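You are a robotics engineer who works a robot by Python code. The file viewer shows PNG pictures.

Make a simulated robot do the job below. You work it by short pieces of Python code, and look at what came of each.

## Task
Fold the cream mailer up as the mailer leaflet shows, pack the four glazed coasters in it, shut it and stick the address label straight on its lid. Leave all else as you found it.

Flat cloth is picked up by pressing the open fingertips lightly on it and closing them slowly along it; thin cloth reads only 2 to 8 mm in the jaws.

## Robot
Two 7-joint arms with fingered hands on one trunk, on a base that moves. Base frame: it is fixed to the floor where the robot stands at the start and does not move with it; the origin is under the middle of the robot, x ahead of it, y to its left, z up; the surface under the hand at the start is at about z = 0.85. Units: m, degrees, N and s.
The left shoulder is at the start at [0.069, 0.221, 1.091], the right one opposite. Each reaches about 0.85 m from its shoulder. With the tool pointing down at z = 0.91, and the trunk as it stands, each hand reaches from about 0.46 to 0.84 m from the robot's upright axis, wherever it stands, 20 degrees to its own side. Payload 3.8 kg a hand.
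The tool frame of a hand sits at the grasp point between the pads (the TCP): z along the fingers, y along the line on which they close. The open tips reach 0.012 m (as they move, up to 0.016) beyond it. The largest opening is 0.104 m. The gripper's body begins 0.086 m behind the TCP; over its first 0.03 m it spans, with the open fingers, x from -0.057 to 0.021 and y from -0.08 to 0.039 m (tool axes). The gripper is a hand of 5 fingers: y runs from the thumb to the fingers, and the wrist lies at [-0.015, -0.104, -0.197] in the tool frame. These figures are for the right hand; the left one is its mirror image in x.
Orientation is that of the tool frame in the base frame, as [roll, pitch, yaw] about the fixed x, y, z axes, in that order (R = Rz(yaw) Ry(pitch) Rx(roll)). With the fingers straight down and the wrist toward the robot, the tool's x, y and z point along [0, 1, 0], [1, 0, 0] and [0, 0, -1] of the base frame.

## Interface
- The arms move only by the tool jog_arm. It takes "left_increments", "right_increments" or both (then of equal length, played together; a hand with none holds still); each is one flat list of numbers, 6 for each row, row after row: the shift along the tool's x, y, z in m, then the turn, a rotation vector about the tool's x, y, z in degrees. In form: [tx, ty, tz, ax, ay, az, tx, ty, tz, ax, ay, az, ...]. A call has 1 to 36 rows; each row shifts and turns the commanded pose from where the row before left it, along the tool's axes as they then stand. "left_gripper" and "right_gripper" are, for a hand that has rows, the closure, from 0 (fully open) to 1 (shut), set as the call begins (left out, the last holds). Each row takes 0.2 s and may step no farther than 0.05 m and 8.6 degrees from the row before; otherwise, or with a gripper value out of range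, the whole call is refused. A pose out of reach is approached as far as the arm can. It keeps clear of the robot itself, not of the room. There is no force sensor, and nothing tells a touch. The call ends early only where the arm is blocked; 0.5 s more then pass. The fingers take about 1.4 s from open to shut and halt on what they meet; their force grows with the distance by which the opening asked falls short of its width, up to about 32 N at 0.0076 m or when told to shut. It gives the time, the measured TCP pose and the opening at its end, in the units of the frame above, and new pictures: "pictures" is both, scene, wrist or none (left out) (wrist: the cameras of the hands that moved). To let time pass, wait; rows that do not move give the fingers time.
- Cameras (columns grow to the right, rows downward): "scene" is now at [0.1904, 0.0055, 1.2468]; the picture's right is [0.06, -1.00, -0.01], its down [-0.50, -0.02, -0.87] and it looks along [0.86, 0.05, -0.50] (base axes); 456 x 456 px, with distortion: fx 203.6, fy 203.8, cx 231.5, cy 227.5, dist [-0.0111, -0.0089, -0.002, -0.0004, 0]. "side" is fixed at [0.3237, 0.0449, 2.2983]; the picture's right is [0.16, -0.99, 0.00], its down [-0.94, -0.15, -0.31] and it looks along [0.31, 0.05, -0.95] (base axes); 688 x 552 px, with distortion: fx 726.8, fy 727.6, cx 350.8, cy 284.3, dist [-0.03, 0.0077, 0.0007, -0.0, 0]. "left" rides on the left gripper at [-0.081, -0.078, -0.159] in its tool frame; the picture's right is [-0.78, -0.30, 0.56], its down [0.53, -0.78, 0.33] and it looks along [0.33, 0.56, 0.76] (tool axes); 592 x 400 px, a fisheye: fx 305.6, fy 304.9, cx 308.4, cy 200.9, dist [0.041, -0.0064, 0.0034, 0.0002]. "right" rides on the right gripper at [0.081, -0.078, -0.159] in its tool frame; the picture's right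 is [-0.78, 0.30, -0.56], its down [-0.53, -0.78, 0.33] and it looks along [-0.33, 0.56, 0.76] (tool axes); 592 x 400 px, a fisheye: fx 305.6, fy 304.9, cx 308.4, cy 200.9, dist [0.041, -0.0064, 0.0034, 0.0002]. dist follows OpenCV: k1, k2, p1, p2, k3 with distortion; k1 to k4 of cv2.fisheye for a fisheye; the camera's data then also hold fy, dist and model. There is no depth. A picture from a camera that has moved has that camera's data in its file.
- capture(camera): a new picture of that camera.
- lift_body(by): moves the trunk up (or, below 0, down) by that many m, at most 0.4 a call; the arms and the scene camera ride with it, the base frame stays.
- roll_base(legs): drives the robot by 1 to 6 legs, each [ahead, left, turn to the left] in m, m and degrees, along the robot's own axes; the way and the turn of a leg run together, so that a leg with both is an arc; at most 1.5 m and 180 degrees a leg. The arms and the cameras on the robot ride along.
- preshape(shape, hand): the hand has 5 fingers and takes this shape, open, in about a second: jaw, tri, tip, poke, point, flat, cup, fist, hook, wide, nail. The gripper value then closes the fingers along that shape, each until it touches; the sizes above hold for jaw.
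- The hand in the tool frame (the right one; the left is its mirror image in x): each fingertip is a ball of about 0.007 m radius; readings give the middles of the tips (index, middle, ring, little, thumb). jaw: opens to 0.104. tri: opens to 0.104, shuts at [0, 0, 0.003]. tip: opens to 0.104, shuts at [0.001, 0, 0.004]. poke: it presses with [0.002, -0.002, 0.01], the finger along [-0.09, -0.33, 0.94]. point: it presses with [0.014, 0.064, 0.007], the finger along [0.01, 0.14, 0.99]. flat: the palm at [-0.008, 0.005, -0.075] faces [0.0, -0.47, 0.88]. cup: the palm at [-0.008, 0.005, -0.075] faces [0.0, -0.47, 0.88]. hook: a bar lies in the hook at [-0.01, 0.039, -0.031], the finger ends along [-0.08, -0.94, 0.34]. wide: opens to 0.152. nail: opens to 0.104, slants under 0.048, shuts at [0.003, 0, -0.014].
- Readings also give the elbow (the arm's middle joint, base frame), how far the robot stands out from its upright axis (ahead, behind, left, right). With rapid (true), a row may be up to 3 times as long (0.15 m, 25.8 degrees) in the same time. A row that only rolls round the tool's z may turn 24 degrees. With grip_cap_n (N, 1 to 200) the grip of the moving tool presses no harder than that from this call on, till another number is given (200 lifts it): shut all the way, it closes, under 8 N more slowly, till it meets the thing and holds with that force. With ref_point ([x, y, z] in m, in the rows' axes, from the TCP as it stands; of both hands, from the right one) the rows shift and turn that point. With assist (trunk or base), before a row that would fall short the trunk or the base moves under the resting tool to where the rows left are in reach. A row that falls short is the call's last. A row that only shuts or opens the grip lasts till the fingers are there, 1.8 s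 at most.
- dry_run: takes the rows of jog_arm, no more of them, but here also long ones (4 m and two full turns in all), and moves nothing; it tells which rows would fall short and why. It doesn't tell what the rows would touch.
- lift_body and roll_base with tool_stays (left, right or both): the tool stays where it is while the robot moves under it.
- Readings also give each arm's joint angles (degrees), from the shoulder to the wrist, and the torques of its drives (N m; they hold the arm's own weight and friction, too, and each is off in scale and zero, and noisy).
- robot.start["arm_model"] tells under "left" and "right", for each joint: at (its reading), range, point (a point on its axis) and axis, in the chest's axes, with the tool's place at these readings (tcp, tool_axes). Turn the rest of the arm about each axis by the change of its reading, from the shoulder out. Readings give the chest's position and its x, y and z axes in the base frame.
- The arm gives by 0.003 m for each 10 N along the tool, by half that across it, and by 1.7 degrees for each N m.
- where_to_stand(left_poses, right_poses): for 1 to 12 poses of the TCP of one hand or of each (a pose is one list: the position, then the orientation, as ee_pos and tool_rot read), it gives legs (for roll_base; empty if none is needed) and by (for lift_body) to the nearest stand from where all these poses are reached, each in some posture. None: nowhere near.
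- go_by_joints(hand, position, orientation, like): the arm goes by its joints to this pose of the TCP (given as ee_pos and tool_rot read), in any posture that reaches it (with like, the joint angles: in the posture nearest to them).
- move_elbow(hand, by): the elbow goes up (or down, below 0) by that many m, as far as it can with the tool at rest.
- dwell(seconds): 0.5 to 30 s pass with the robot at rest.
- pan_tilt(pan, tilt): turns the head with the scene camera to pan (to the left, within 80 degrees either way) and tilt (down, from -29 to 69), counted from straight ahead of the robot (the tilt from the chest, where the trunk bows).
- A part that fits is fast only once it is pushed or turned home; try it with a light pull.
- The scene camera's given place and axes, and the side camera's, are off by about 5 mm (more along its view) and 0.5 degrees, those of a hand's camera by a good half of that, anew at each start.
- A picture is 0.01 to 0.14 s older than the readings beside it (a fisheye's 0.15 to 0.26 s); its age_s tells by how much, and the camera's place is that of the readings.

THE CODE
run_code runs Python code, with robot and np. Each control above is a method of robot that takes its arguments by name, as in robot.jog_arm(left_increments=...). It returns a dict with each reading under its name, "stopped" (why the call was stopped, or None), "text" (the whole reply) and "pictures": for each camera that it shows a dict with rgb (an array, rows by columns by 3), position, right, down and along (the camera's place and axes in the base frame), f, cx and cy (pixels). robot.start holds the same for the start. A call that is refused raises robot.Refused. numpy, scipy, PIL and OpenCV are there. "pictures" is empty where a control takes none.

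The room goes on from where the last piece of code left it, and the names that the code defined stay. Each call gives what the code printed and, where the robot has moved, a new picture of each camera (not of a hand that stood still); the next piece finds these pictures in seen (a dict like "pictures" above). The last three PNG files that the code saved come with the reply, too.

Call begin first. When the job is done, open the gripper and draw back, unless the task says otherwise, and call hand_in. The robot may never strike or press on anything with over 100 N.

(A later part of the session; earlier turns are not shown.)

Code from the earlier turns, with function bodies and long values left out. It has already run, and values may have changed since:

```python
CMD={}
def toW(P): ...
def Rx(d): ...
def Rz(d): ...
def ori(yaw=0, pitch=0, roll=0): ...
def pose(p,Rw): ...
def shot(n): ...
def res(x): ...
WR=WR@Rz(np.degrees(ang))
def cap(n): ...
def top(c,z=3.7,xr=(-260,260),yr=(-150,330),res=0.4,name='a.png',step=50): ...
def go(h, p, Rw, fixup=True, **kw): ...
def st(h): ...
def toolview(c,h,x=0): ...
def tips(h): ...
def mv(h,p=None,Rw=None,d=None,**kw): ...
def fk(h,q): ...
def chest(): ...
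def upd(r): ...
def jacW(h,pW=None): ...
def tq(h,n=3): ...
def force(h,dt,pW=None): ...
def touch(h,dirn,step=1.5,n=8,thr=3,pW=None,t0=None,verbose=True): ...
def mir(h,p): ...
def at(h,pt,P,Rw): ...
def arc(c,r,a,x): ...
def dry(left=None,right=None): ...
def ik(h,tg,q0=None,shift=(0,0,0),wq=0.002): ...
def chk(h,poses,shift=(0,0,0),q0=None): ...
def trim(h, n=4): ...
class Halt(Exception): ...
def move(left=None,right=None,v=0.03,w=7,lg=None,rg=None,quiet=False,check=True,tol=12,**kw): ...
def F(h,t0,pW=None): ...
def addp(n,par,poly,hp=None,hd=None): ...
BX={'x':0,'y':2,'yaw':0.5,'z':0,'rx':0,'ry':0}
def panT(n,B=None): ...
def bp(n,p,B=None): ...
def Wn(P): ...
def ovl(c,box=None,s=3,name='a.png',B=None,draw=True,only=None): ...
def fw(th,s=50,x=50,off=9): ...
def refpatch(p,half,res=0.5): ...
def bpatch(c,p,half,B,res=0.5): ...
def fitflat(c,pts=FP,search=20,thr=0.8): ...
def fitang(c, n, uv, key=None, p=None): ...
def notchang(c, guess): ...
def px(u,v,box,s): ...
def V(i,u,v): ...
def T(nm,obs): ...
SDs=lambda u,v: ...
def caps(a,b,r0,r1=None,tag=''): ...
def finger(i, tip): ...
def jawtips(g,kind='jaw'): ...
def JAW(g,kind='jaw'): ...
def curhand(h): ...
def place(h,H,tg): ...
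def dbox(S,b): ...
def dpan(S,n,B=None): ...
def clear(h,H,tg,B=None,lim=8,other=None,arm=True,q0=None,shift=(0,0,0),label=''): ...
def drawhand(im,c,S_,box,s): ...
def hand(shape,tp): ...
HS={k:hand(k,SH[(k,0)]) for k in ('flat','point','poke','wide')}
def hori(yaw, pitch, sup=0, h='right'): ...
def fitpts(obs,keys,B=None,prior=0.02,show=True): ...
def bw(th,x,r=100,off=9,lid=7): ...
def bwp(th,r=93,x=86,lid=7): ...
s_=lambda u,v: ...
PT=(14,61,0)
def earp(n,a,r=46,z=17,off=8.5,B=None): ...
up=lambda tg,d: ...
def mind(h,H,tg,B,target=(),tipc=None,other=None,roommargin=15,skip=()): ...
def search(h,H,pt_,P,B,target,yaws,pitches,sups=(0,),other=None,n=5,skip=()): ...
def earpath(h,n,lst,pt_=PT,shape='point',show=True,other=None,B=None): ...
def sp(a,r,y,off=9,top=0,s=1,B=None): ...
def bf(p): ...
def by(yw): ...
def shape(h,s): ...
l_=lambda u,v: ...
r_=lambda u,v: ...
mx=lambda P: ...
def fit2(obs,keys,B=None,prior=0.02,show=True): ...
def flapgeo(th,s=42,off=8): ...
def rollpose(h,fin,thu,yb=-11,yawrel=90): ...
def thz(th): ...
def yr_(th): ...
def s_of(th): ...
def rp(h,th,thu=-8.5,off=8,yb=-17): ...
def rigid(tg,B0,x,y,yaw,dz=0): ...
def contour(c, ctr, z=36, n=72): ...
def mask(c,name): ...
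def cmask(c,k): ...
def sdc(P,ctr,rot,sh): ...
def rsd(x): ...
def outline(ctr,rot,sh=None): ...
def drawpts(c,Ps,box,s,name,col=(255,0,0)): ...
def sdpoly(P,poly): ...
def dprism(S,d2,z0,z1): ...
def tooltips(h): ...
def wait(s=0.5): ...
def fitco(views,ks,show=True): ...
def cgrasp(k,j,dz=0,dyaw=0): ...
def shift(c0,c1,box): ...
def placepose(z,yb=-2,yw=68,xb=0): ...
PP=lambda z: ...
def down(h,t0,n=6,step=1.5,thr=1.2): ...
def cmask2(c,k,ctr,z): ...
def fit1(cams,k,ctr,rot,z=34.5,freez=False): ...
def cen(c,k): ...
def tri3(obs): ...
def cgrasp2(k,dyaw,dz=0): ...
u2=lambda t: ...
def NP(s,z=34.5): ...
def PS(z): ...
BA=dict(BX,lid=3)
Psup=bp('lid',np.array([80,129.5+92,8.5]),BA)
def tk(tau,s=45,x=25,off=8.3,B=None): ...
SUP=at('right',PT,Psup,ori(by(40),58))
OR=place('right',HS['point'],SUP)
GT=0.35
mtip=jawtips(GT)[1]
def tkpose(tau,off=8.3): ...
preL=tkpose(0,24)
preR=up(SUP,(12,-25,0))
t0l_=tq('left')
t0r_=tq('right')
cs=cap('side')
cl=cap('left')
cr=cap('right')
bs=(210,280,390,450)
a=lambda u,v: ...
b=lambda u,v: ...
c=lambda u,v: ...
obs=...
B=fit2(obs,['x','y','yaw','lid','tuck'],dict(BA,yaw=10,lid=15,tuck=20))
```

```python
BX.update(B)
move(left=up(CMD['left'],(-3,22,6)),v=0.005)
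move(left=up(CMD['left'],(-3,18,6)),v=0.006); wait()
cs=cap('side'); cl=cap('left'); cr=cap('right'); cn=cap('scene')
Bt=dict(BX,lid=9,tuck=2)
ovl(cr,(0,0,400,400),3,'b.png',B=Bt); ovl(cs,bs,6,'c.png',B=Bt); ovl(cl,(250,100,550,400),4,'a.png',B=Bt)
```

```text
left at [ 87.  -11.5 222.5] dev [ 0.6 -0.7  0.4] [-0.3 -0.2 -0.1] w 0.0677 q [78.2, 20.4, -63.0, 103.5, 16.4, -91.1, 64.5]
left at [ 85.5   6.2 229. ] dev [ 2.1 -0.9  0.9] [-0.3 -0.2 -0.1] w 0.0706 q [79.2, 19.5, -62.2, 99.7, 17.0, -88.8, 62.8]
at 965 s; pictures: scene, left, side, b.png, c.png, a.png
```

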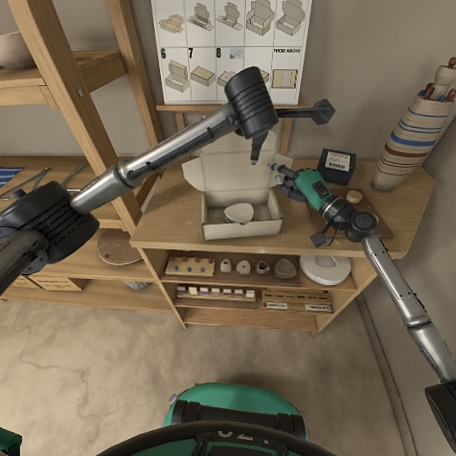

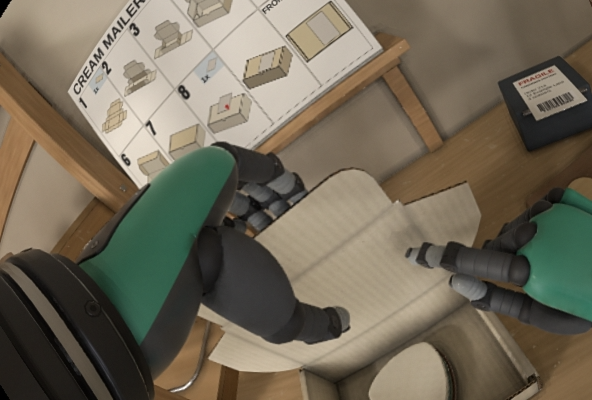

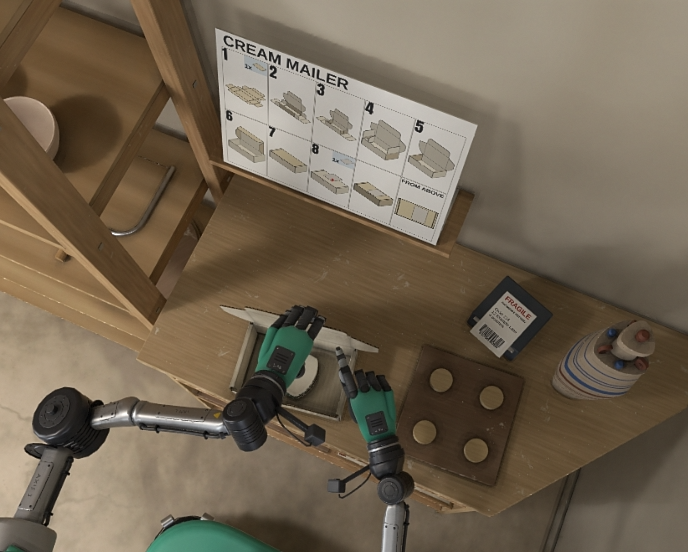

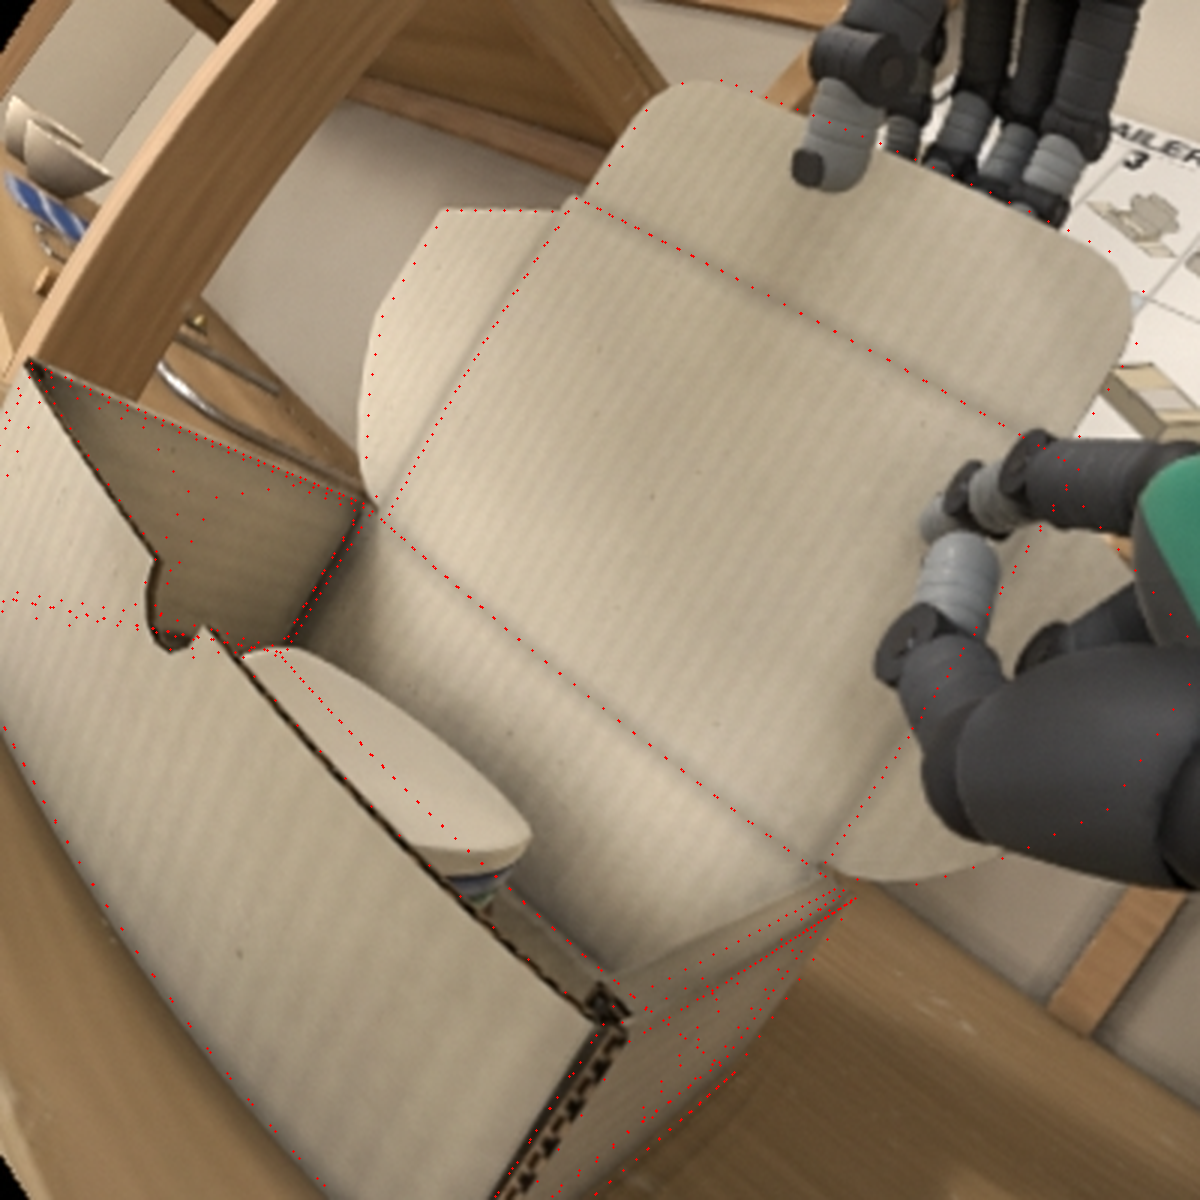

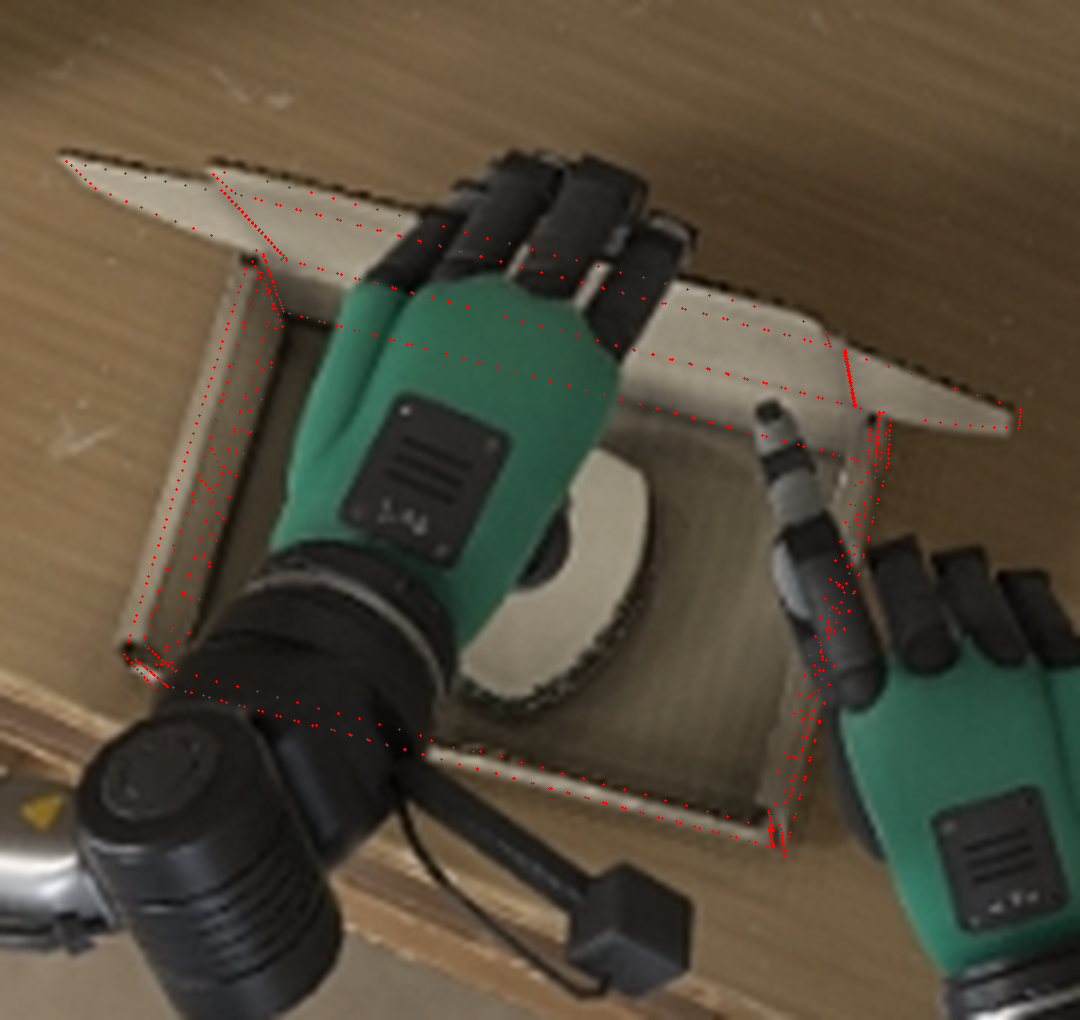

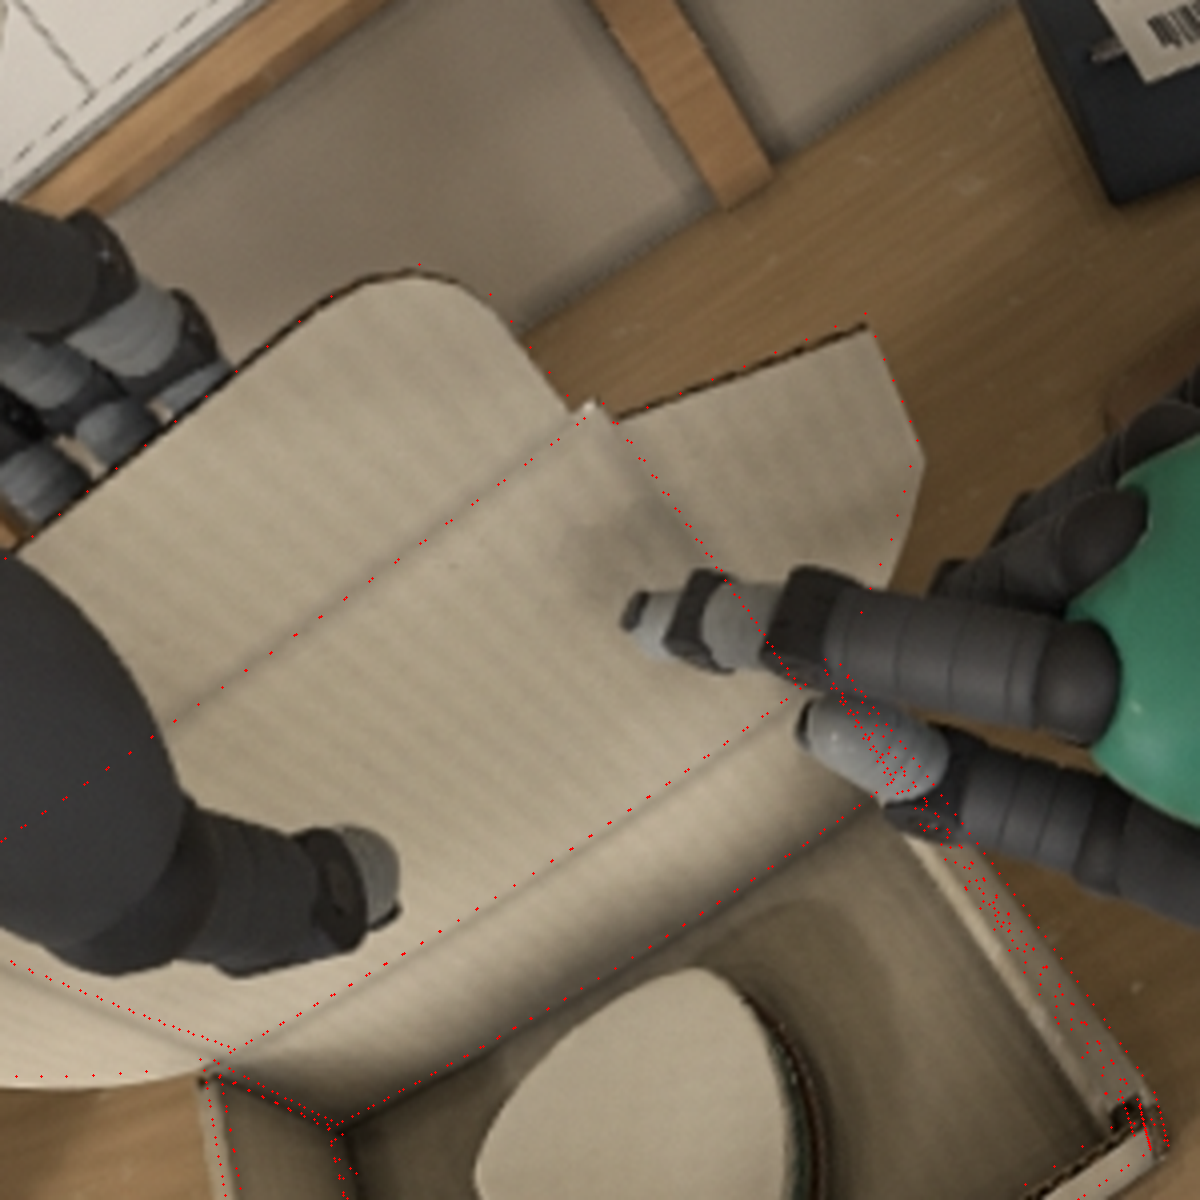

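```python
BX.update(lid=9,tuck=2.5,x=59,y=-22,yaw=10.5)
BA=dict(BX,lid=10)
def sup(r,x=74,yw=38,pt_=62): return at('right',PT,bp('lid',np.array([x,129.5+r,8.3]),BA),ori(by(yw),pt_))
for r,tau in [(110,50),(110,60),(110,70),(100,80),(100,90),(90,103),(85,103)]:
    print(r,tau,end=''); clear('right',HS['point'],sup(r),dict(BA,tuck=tau),lim=14)
OR=place('right',HS['point'],sup(110))
itip=jawtips(GT)[0]
def tkpose(tau,off=8.3,x=68): return at('left',itip,tk(tau,s=np.interp(tau,[0,50],[47,45]),off=off,x=x),ori(by(-8),np.interp(tau,[0,45,100],[10,24,30])))
for tau in (0,20,45,60,90,103):
    print(tau,end=''); clear('left',JAW(GT),tkpose(tau),dict(BA,tuck=tau),other=OR,lim=10)
print(np.round(toW(CMD['left'][0])),np.round(toW(CMD['right'][0])))
```

```text
110 50 r [154, 30, 120] q[31, 18, -15, 85, 109, -36, -79] lid/i -0; tuck/i 10; wingR/i 12
110 60 r [154, 30, 120] q[31, 18, -15, 85, 109, -36, -79] lid/i -0; tuck/i 8; wingR/i 12
110 70 r [154, 30, 120] q[31, 18, -15, 85, 109, -36, -79] lid/i -0; tuck/i 5; wingR/i 12
100 80 r [154, 31, 110] q[31, 17, -14, 83, 110, -36, -81] COAST/wrist 25; lid/i -0; tuck/i 10; wingR/i 12
100 90 r [154, 31, 110] q[31, 17, -14, 83, 110, -36, -81] COAST/wrist 25; lid/i -0; tuck/i 5; wingR/i 12
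90 103 r [153, 33, 101] q[30, 16, -14, 82, 111, -37, -83] COAST/wrist 15; lid/i -0; tuck/i 6; wingR/i 12
85 103 r [153, 33, 96] q[30, 16, -13, 81, 111, -38, -84] COAST/wrist 10; lid/i -0; tuck/i 11; wingR/i 12
0 l [111, 5, 239] q[85, 9, -57, 83, 29, -96, 56] tuck/i -0
20 l [114, -10, 232] q[82, 12, -60, 93, 24, -95, 61] tuck/i -0
45 l [117, -25, 216] q[79, 15, -65, 101, 15, -95, 66] tuck/i -0; OTHER i/i 34
60 l [119, -32, 206] q[77, 16, -66, 104, 12, -95, 68] tuck/i -0; OTHER i/i 28
90 l [120, -39, 181] q[74, 17, -70, 106, 6, -93, 72] tuck/m -1; OTHER i/i 17
103 l [120, -38, 170] q[73, 18, -71, 107, 4, -92, 73] tuck/m -1; OTHER i/i 14
[ 83.   7. 228.] [163.  13. 106.]
at 965 s; pictures: none, as the robot has not moved
```

```python
move(left=[up(CMD['left'],(0,12,8)),tkpose(0,20)],v=0.008)
move(right=[up(sup(110),(2,-8,0)),sup(110)],v=0.006)
t0l_=tq('left'); t0r_=tq('right')
move(left=[tkpose(t) for t in (0,10,20,30,35)],v=0.004,w=3)
print(F('left',t0l_),F('right',t0r_))
BA['tuck']=35
cs=cap('side'); cl=cap('left'); cr=cap('right'); cn=cap('scene')
ovl(cr,(0,0,400,400),3,'b.png',B=BA); ovl(cs,bs,6,'c.png',B=BA)
```

```text
left at [109.7  15.5 241.3] dev [ 0.5 -1.3  1.2] [-0.3 -0.4 -0. ] w 0.0693 q [85.8, 8.9, -57.8, 80.8, 30.3, -93.6, 55.3]
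right at [153.1  30.7 119.5] dev [-0.6  0.5 -0.9] [-0.2 -0.1 -0.1] w 0.0961 q [31.0, 18.1, -15.2, 84.5, 109.2, -35.4, -78.9]
left at [115.4 -18.6 223.2] dev [-0.8  1.   0.3] [ 0.  -0.2  0.1] w 0.0696 q [80.0, 14.4, -63.0, 98.5, 18.9, -94.7, 64.7]
[-0.6  2.8  1.7] [ 0.9 -7.  -3.7]
at 974 s; pictures: scene, right, left, side, b.png, c.png
```

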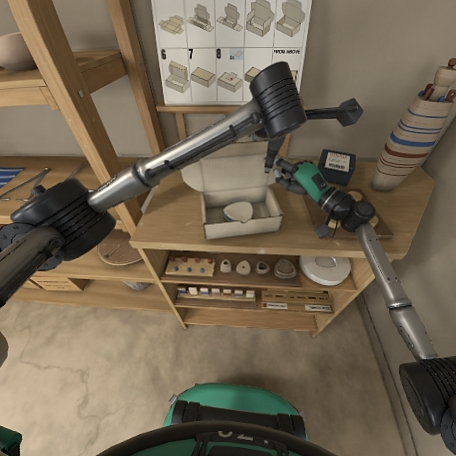

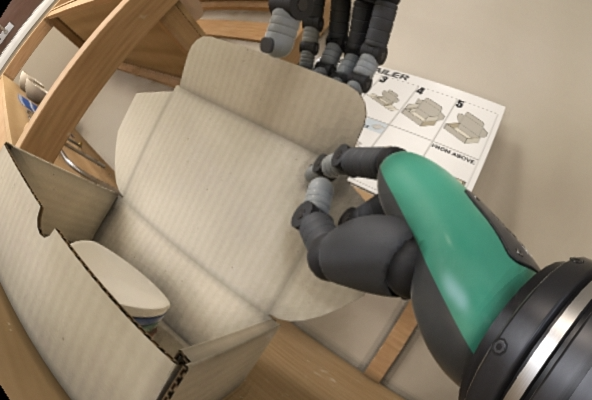

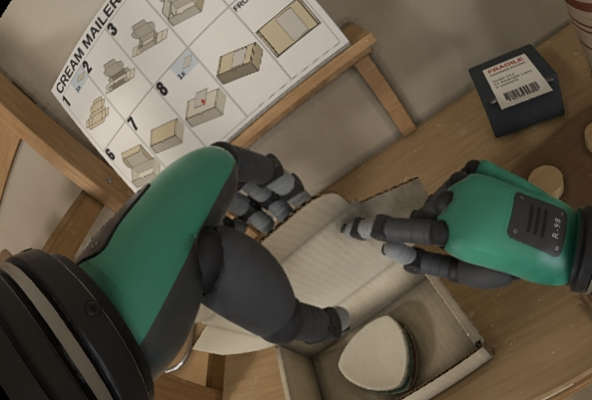

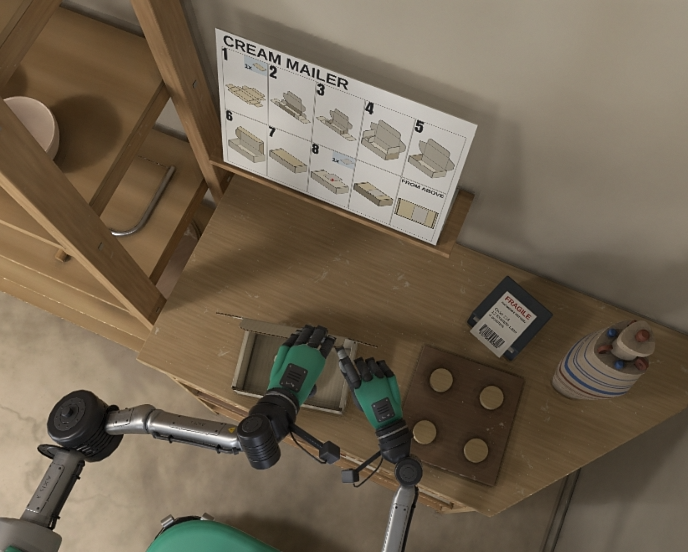

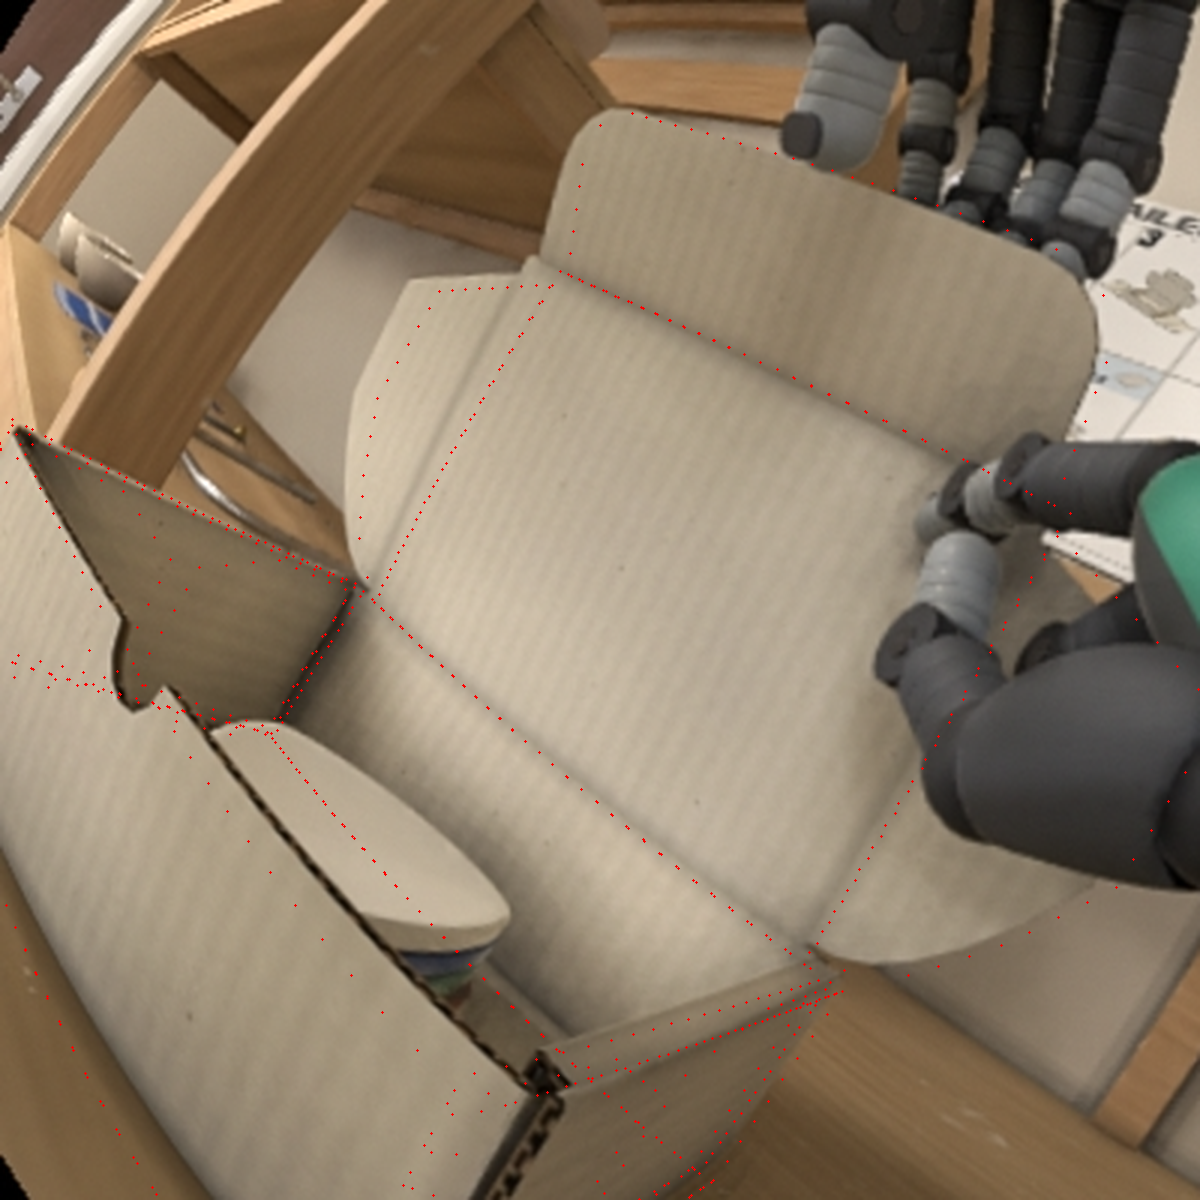

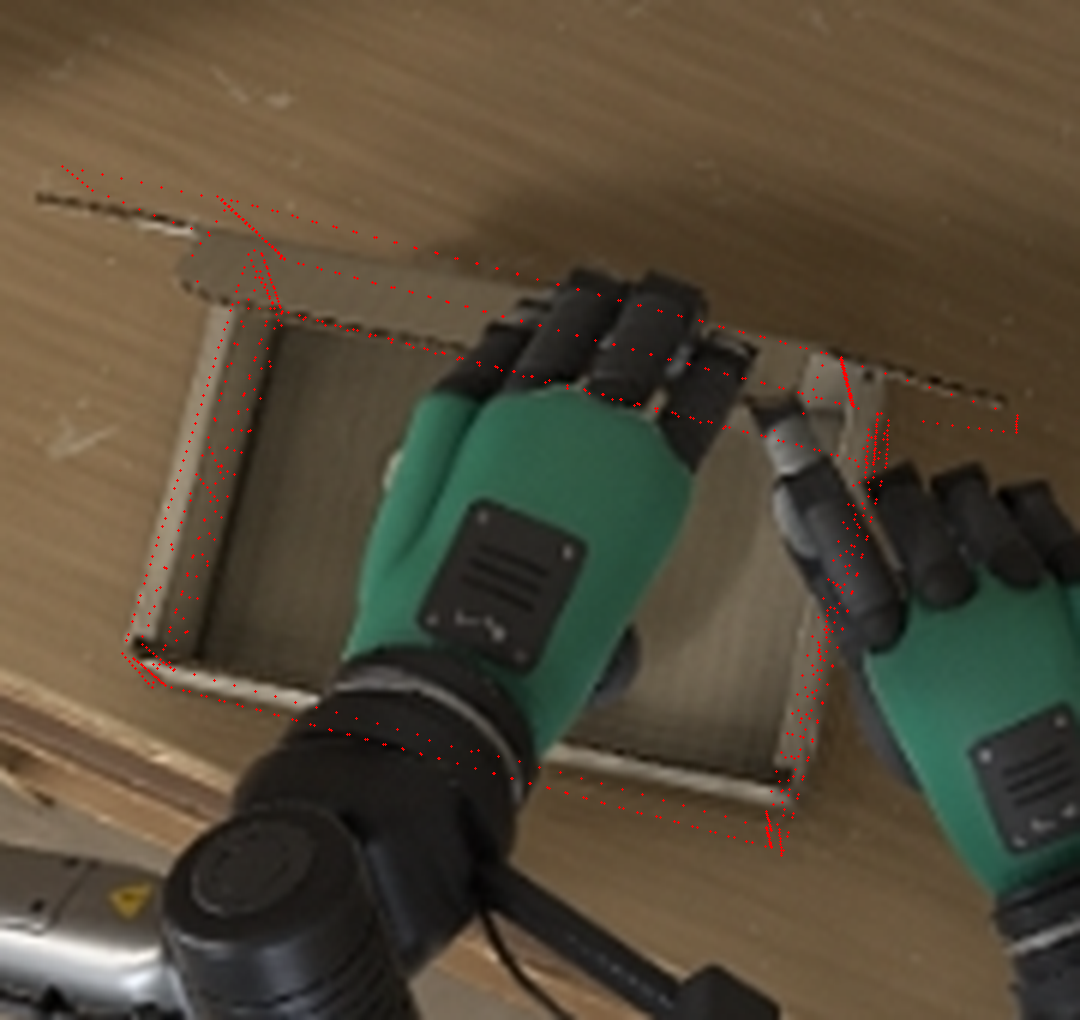

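```python
a=lambda u,v:px(u,v,bs,6); b=lambda u,v:px(u,v,(0,0,400,400),3)
obs=[(cs,'wingL',(-150.5,234),a(37,197)),(cs,'wingR',(150.5,234),a(1008,403)),(cs,'sideL',(-172,-68),a(128,640)),(cs,'sideR',(172,-68),a(797,790)),(cs,'sideR',(172,68),a(884,370)),
(cr,'wingL',(-150.5,234),b(408,280)),(cr,'lid',(-96.5,259),b(528,257)),(cr,'lid',(96.5,129.5),b(812,945)),(cr,'front',(-104.5,-129.5),b(17,430)),(cr,'front',(104.5,-129.5),b(535,1092)),(cr,'tuck',(-72,317),b(635,109)),
(cl,'wingR',(150.5,234),(419,177)),(cl,'front',(104.5,-129.5),(490,352)),(cs,'tuck',(-86,311),a(182,285))]
B=fit2(obs,['x','y','yaw','lid','tuck'],dict(BA,yaw=14,lid=15,tuck=25))
def loc(n,P,B):
    o=bp(n,np.array([0.,0,0]),B); M=np.array([bp(n,e,B)-o for e in np.eye(3)]); return M@(P-o)
print(np.round([loc('tuck',p,B)-[0,259,0] for p in tips('left')],1)); print(np.round(loc('lid',tips('right')[0],B)-[0,129.5,0],1))
```

```text
{'x': 56.9, 'y': -15.2, 'yaw': 13.4, 'lid': 17.0, 'tuck': 15.2}
[[0.8, 1.5], [0.1, 0.8], [0.7, 1.9], [0.1, 0.4], [0.2, 1.8], [0.9, -1.6], [0.4, -1.3], [-1.9, 1.9], [0.9, 0.7], [-0.5, -1.2], [0.7, -3.4], [-0.5, -2.8], [-8.8, -9.6], [1.0, 0.5]]
[[ 69.4  45.1  -6.2]
 [ 53.3  42.8  -8.9]
 [ 35.1  45.1 -11.8]
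 [ 20.3  56.6 -18.5]
 [ 49.3  58.2  74.7]]
[ 74.8 112.2   6.7]
at 974 s; pictures: none, as the robot has not moved
```

```python
BX.update(B); BA=dict(BX)
def relpath(h,tip0,fn,params,rots=None):
    # poses that move the tool point by fn(p)-fn(p0), turning by rots about the tip
    c0=CMD[h]; p0=toW(c0[0]); R0_=WR.T@c0[1]; out=[]
    for i,p in enumerate(params[1:]):
        Rr_=np.eye(3) if rots is None else rots[i+1]
        tip=tip0+(fn(p)-fn(params[0])); out.append(pose(tip+Rr_@(p0-tip0),Rr_@R0_))
    return out
def hingeR(deg,B): return Rz(B['yaw'])@Rx(deg)@Rz(-B['yaw'])
sT=lambda t:45-(t-15)*0.11; rS=lambda t:112-(t-15)*0.27
fL=lambda t:bp('tuck',np.array([69,259+sT(t),-7.5]),dict(BA,tuck=t)); fR=lambda t:bp('lid',np.array([75,129.5+rS(t),7.5]),BA)
taus=[15,22,29,36,43,50]
pl=relpath('left',tips('left')[0],fL,taus,[hingeR((t-15)*0.2,BA) for t in taus]); pr=relpath('right',tips('right')[0],fR,taus)
clear('left',curhand('left'),pl[-1],dict(BA,tuck=50),other=place('right',HS['point'],pr[-1]),lim=10); clear('right',HS['point'],pr[-1],dict(BA,tuck=50),lim=10)
print(np.round((WR.T@pl[-1][1])[:,1],2))
move(left=pl,right=pr,v=0.004,w=3)
print(F('left',t0l_),F('right',t0r_))
BA['tuck']=50
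cs=cap('side'); cl=cap('left'); cr=cap('right'); cn=cap('scene')
ovl(cr,(0,0,400,400),3,'b.png',B=BA); ovl(cs,bs,6,'c.png',B=BA)
```

```text
l [120, -36, 200] q[77, 16, -69, 105, 10, -95, 70] tuck/i -3; OTHER i/i 32
 r [153, 32, 111] q[31, 17, -14, 83, 110, -37, -81] lid/i -3; wingR/i 8
[-0.03  0.88  0.47]
left at [120.7 -36.8 202.4] dev [ 0.7 -0.9  2.5] [ 0.4 -0.4 -0.1] w 0.0687 q [77.9, 16.7, -69.3, 105.3, 10.3, -94.5, 70.4]
right at [152.7  28.1 113.6] dev [-0.5 -4.2  2.3] [0.8 0.1 0.7] w 0.0001 q [30.6, 16.7, -13.9, 83.2, 110.7, -37.5, -82.5]
[-0.6  2.4  2.3] [ 1.5 -8.   0.8]
at 977 s; pictures: scene, right, left, side, b.png, c.png
```

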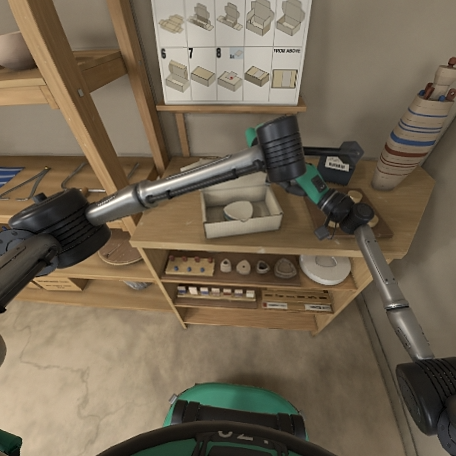

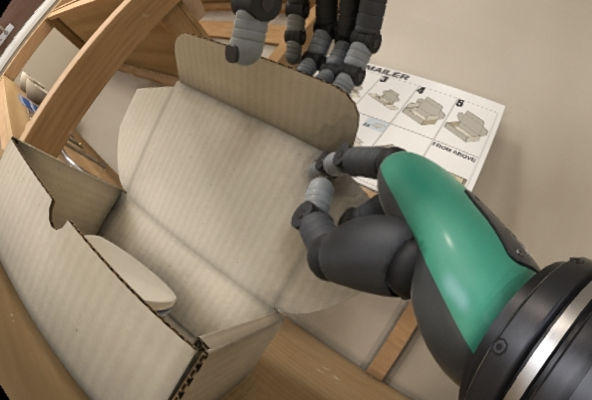

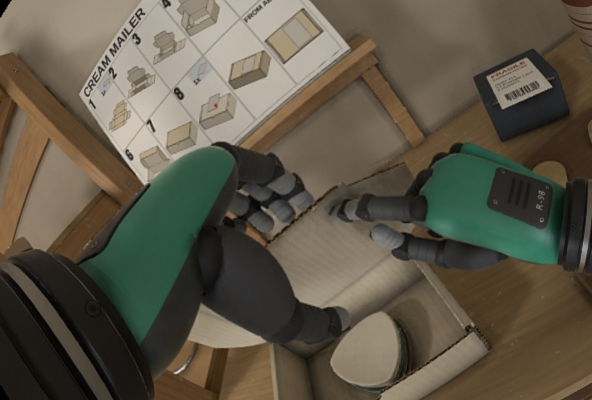

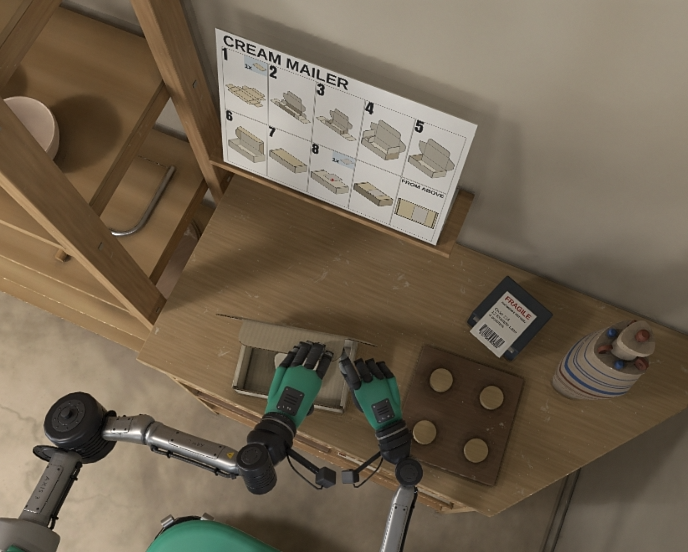

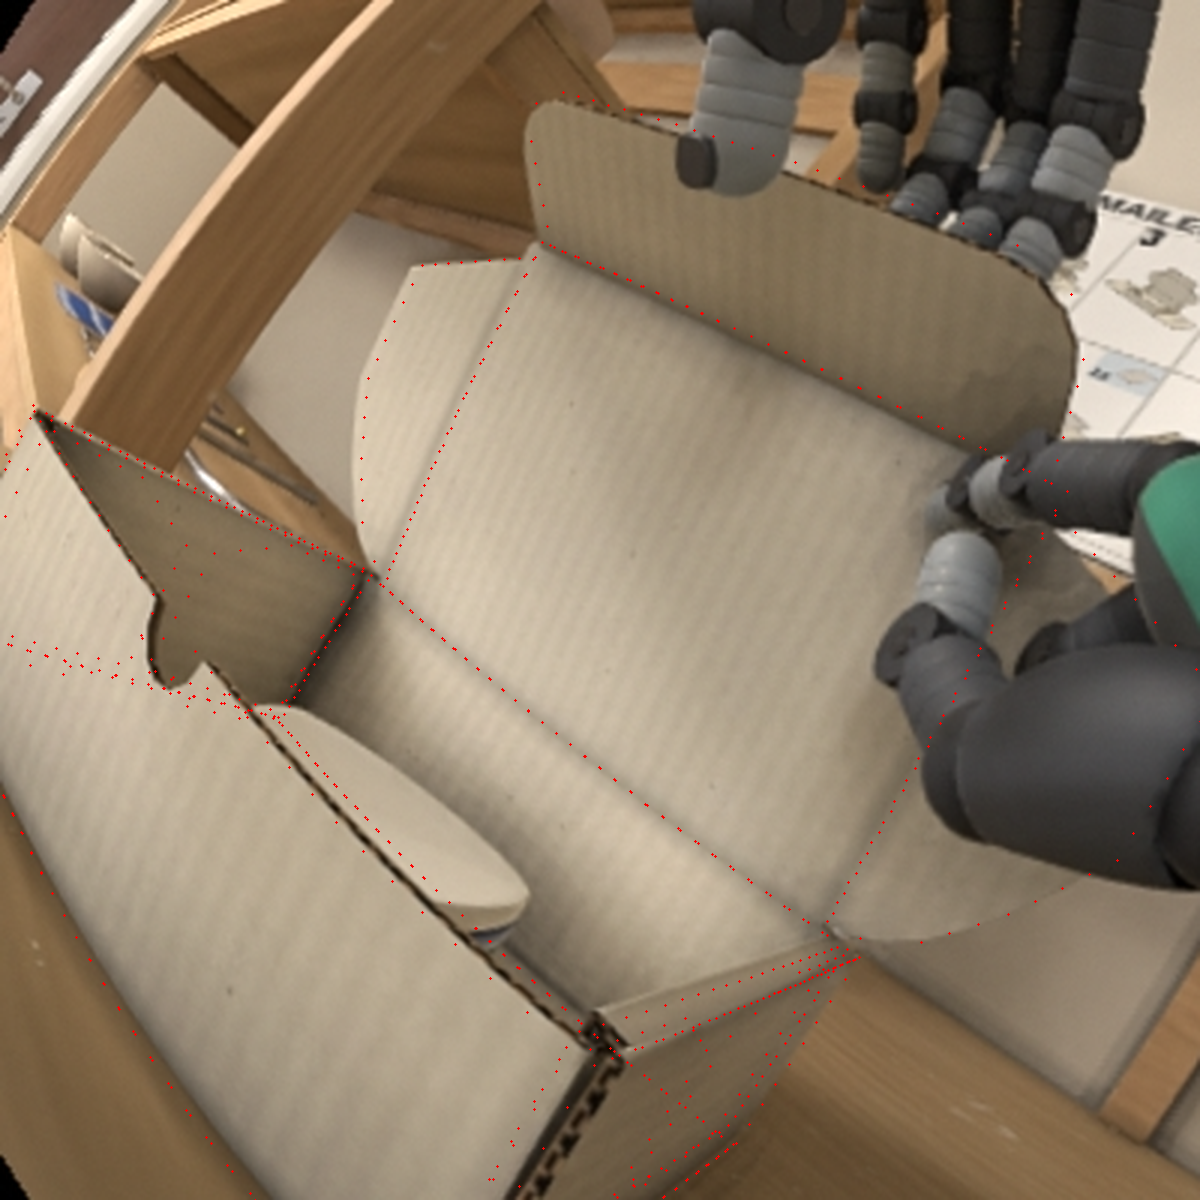

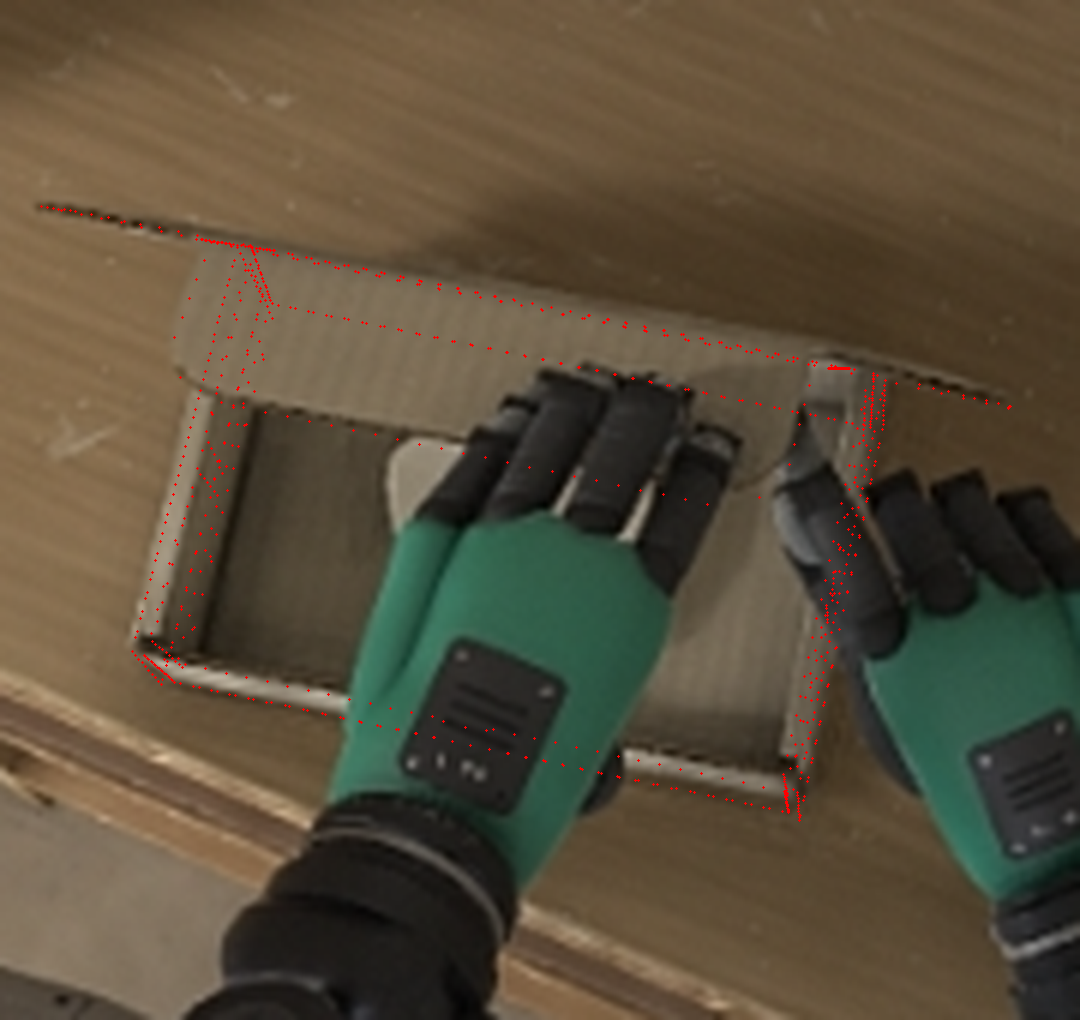

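```python
BA.update(yaw=14.3,x=57,y=-13.5)
sT=lambda t:41-(t-46)*0.06; rS=lambda t:102-(t-46)*0.42
fL=lambda t:bp('tuck',np.array([69,259+sT(t),-7.5]),dict(BA,tuck=t)); fR=lambda t:bp('lid',np.array([75+(t-46)*0.1,129.5+rS(t),7.5]),BA)
taus=[46,54,62,70,78,86]
pl=relpath('left',tips('left')[0],fL,taus,[hingeR((t-46)*0.05,BA) for t in taus]); pr=relpath('right',tips('right')[0],fR,taus)
clear('left',curhand('left'),pl[-1],dict(BA,tuck=86),other=place('right',HS['point'],pr[-1]),lim=10); clear('right',HS['point'],pr[-1],dict(BA,tuck=86),lim=14)
move(left=pl,right=pr,v=0.004,w=3)
print(F('left',t0l_),F('right',t0r_))
BA['tuck']=86
cs=cap('side'); cl=cap('left'); cr=cap('right'); cn=cap('scene')
ovl(cr,(0,0,400,400),3,'b.png',B=BA); ovl(cs,bs,6,'c.png',B=BA); ovl(cl,(200,100,500,400),4,'a.png',B=BA)
```

```text
l [122, -43, 172] q[75, 18, -73, 107, 6, -93, 73] tuck/m -4; OTHER i/i 32
 r [156, 37, 95] q[31, 15, -13, 79, 112, -39, -86] COAST/wrist 9; lid/i -1; wingR/i 8
left at [123.9 -43.8 176.5] dev [ 2.1 -1.2  4.1] [ 0.5 -0.1  0. ] w 0.0683 q [75.2, 17.2, -72.6, 106.9, 5.0, -94.0, 73.1]
right at [156.   36.2  95.6] dev [-0.1 -1.1  0.7] [0.4 0.  0.4] w 0.0001 q [31.0, 14.9, -12.8, 79.1, 111.7, -39.3, -86.1]
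[0.4 0.3 3.4] [ 2.4 -4.   0.5]
at 979 s; pictures: scene, right, left, side, b.png, c.png, a.png
```

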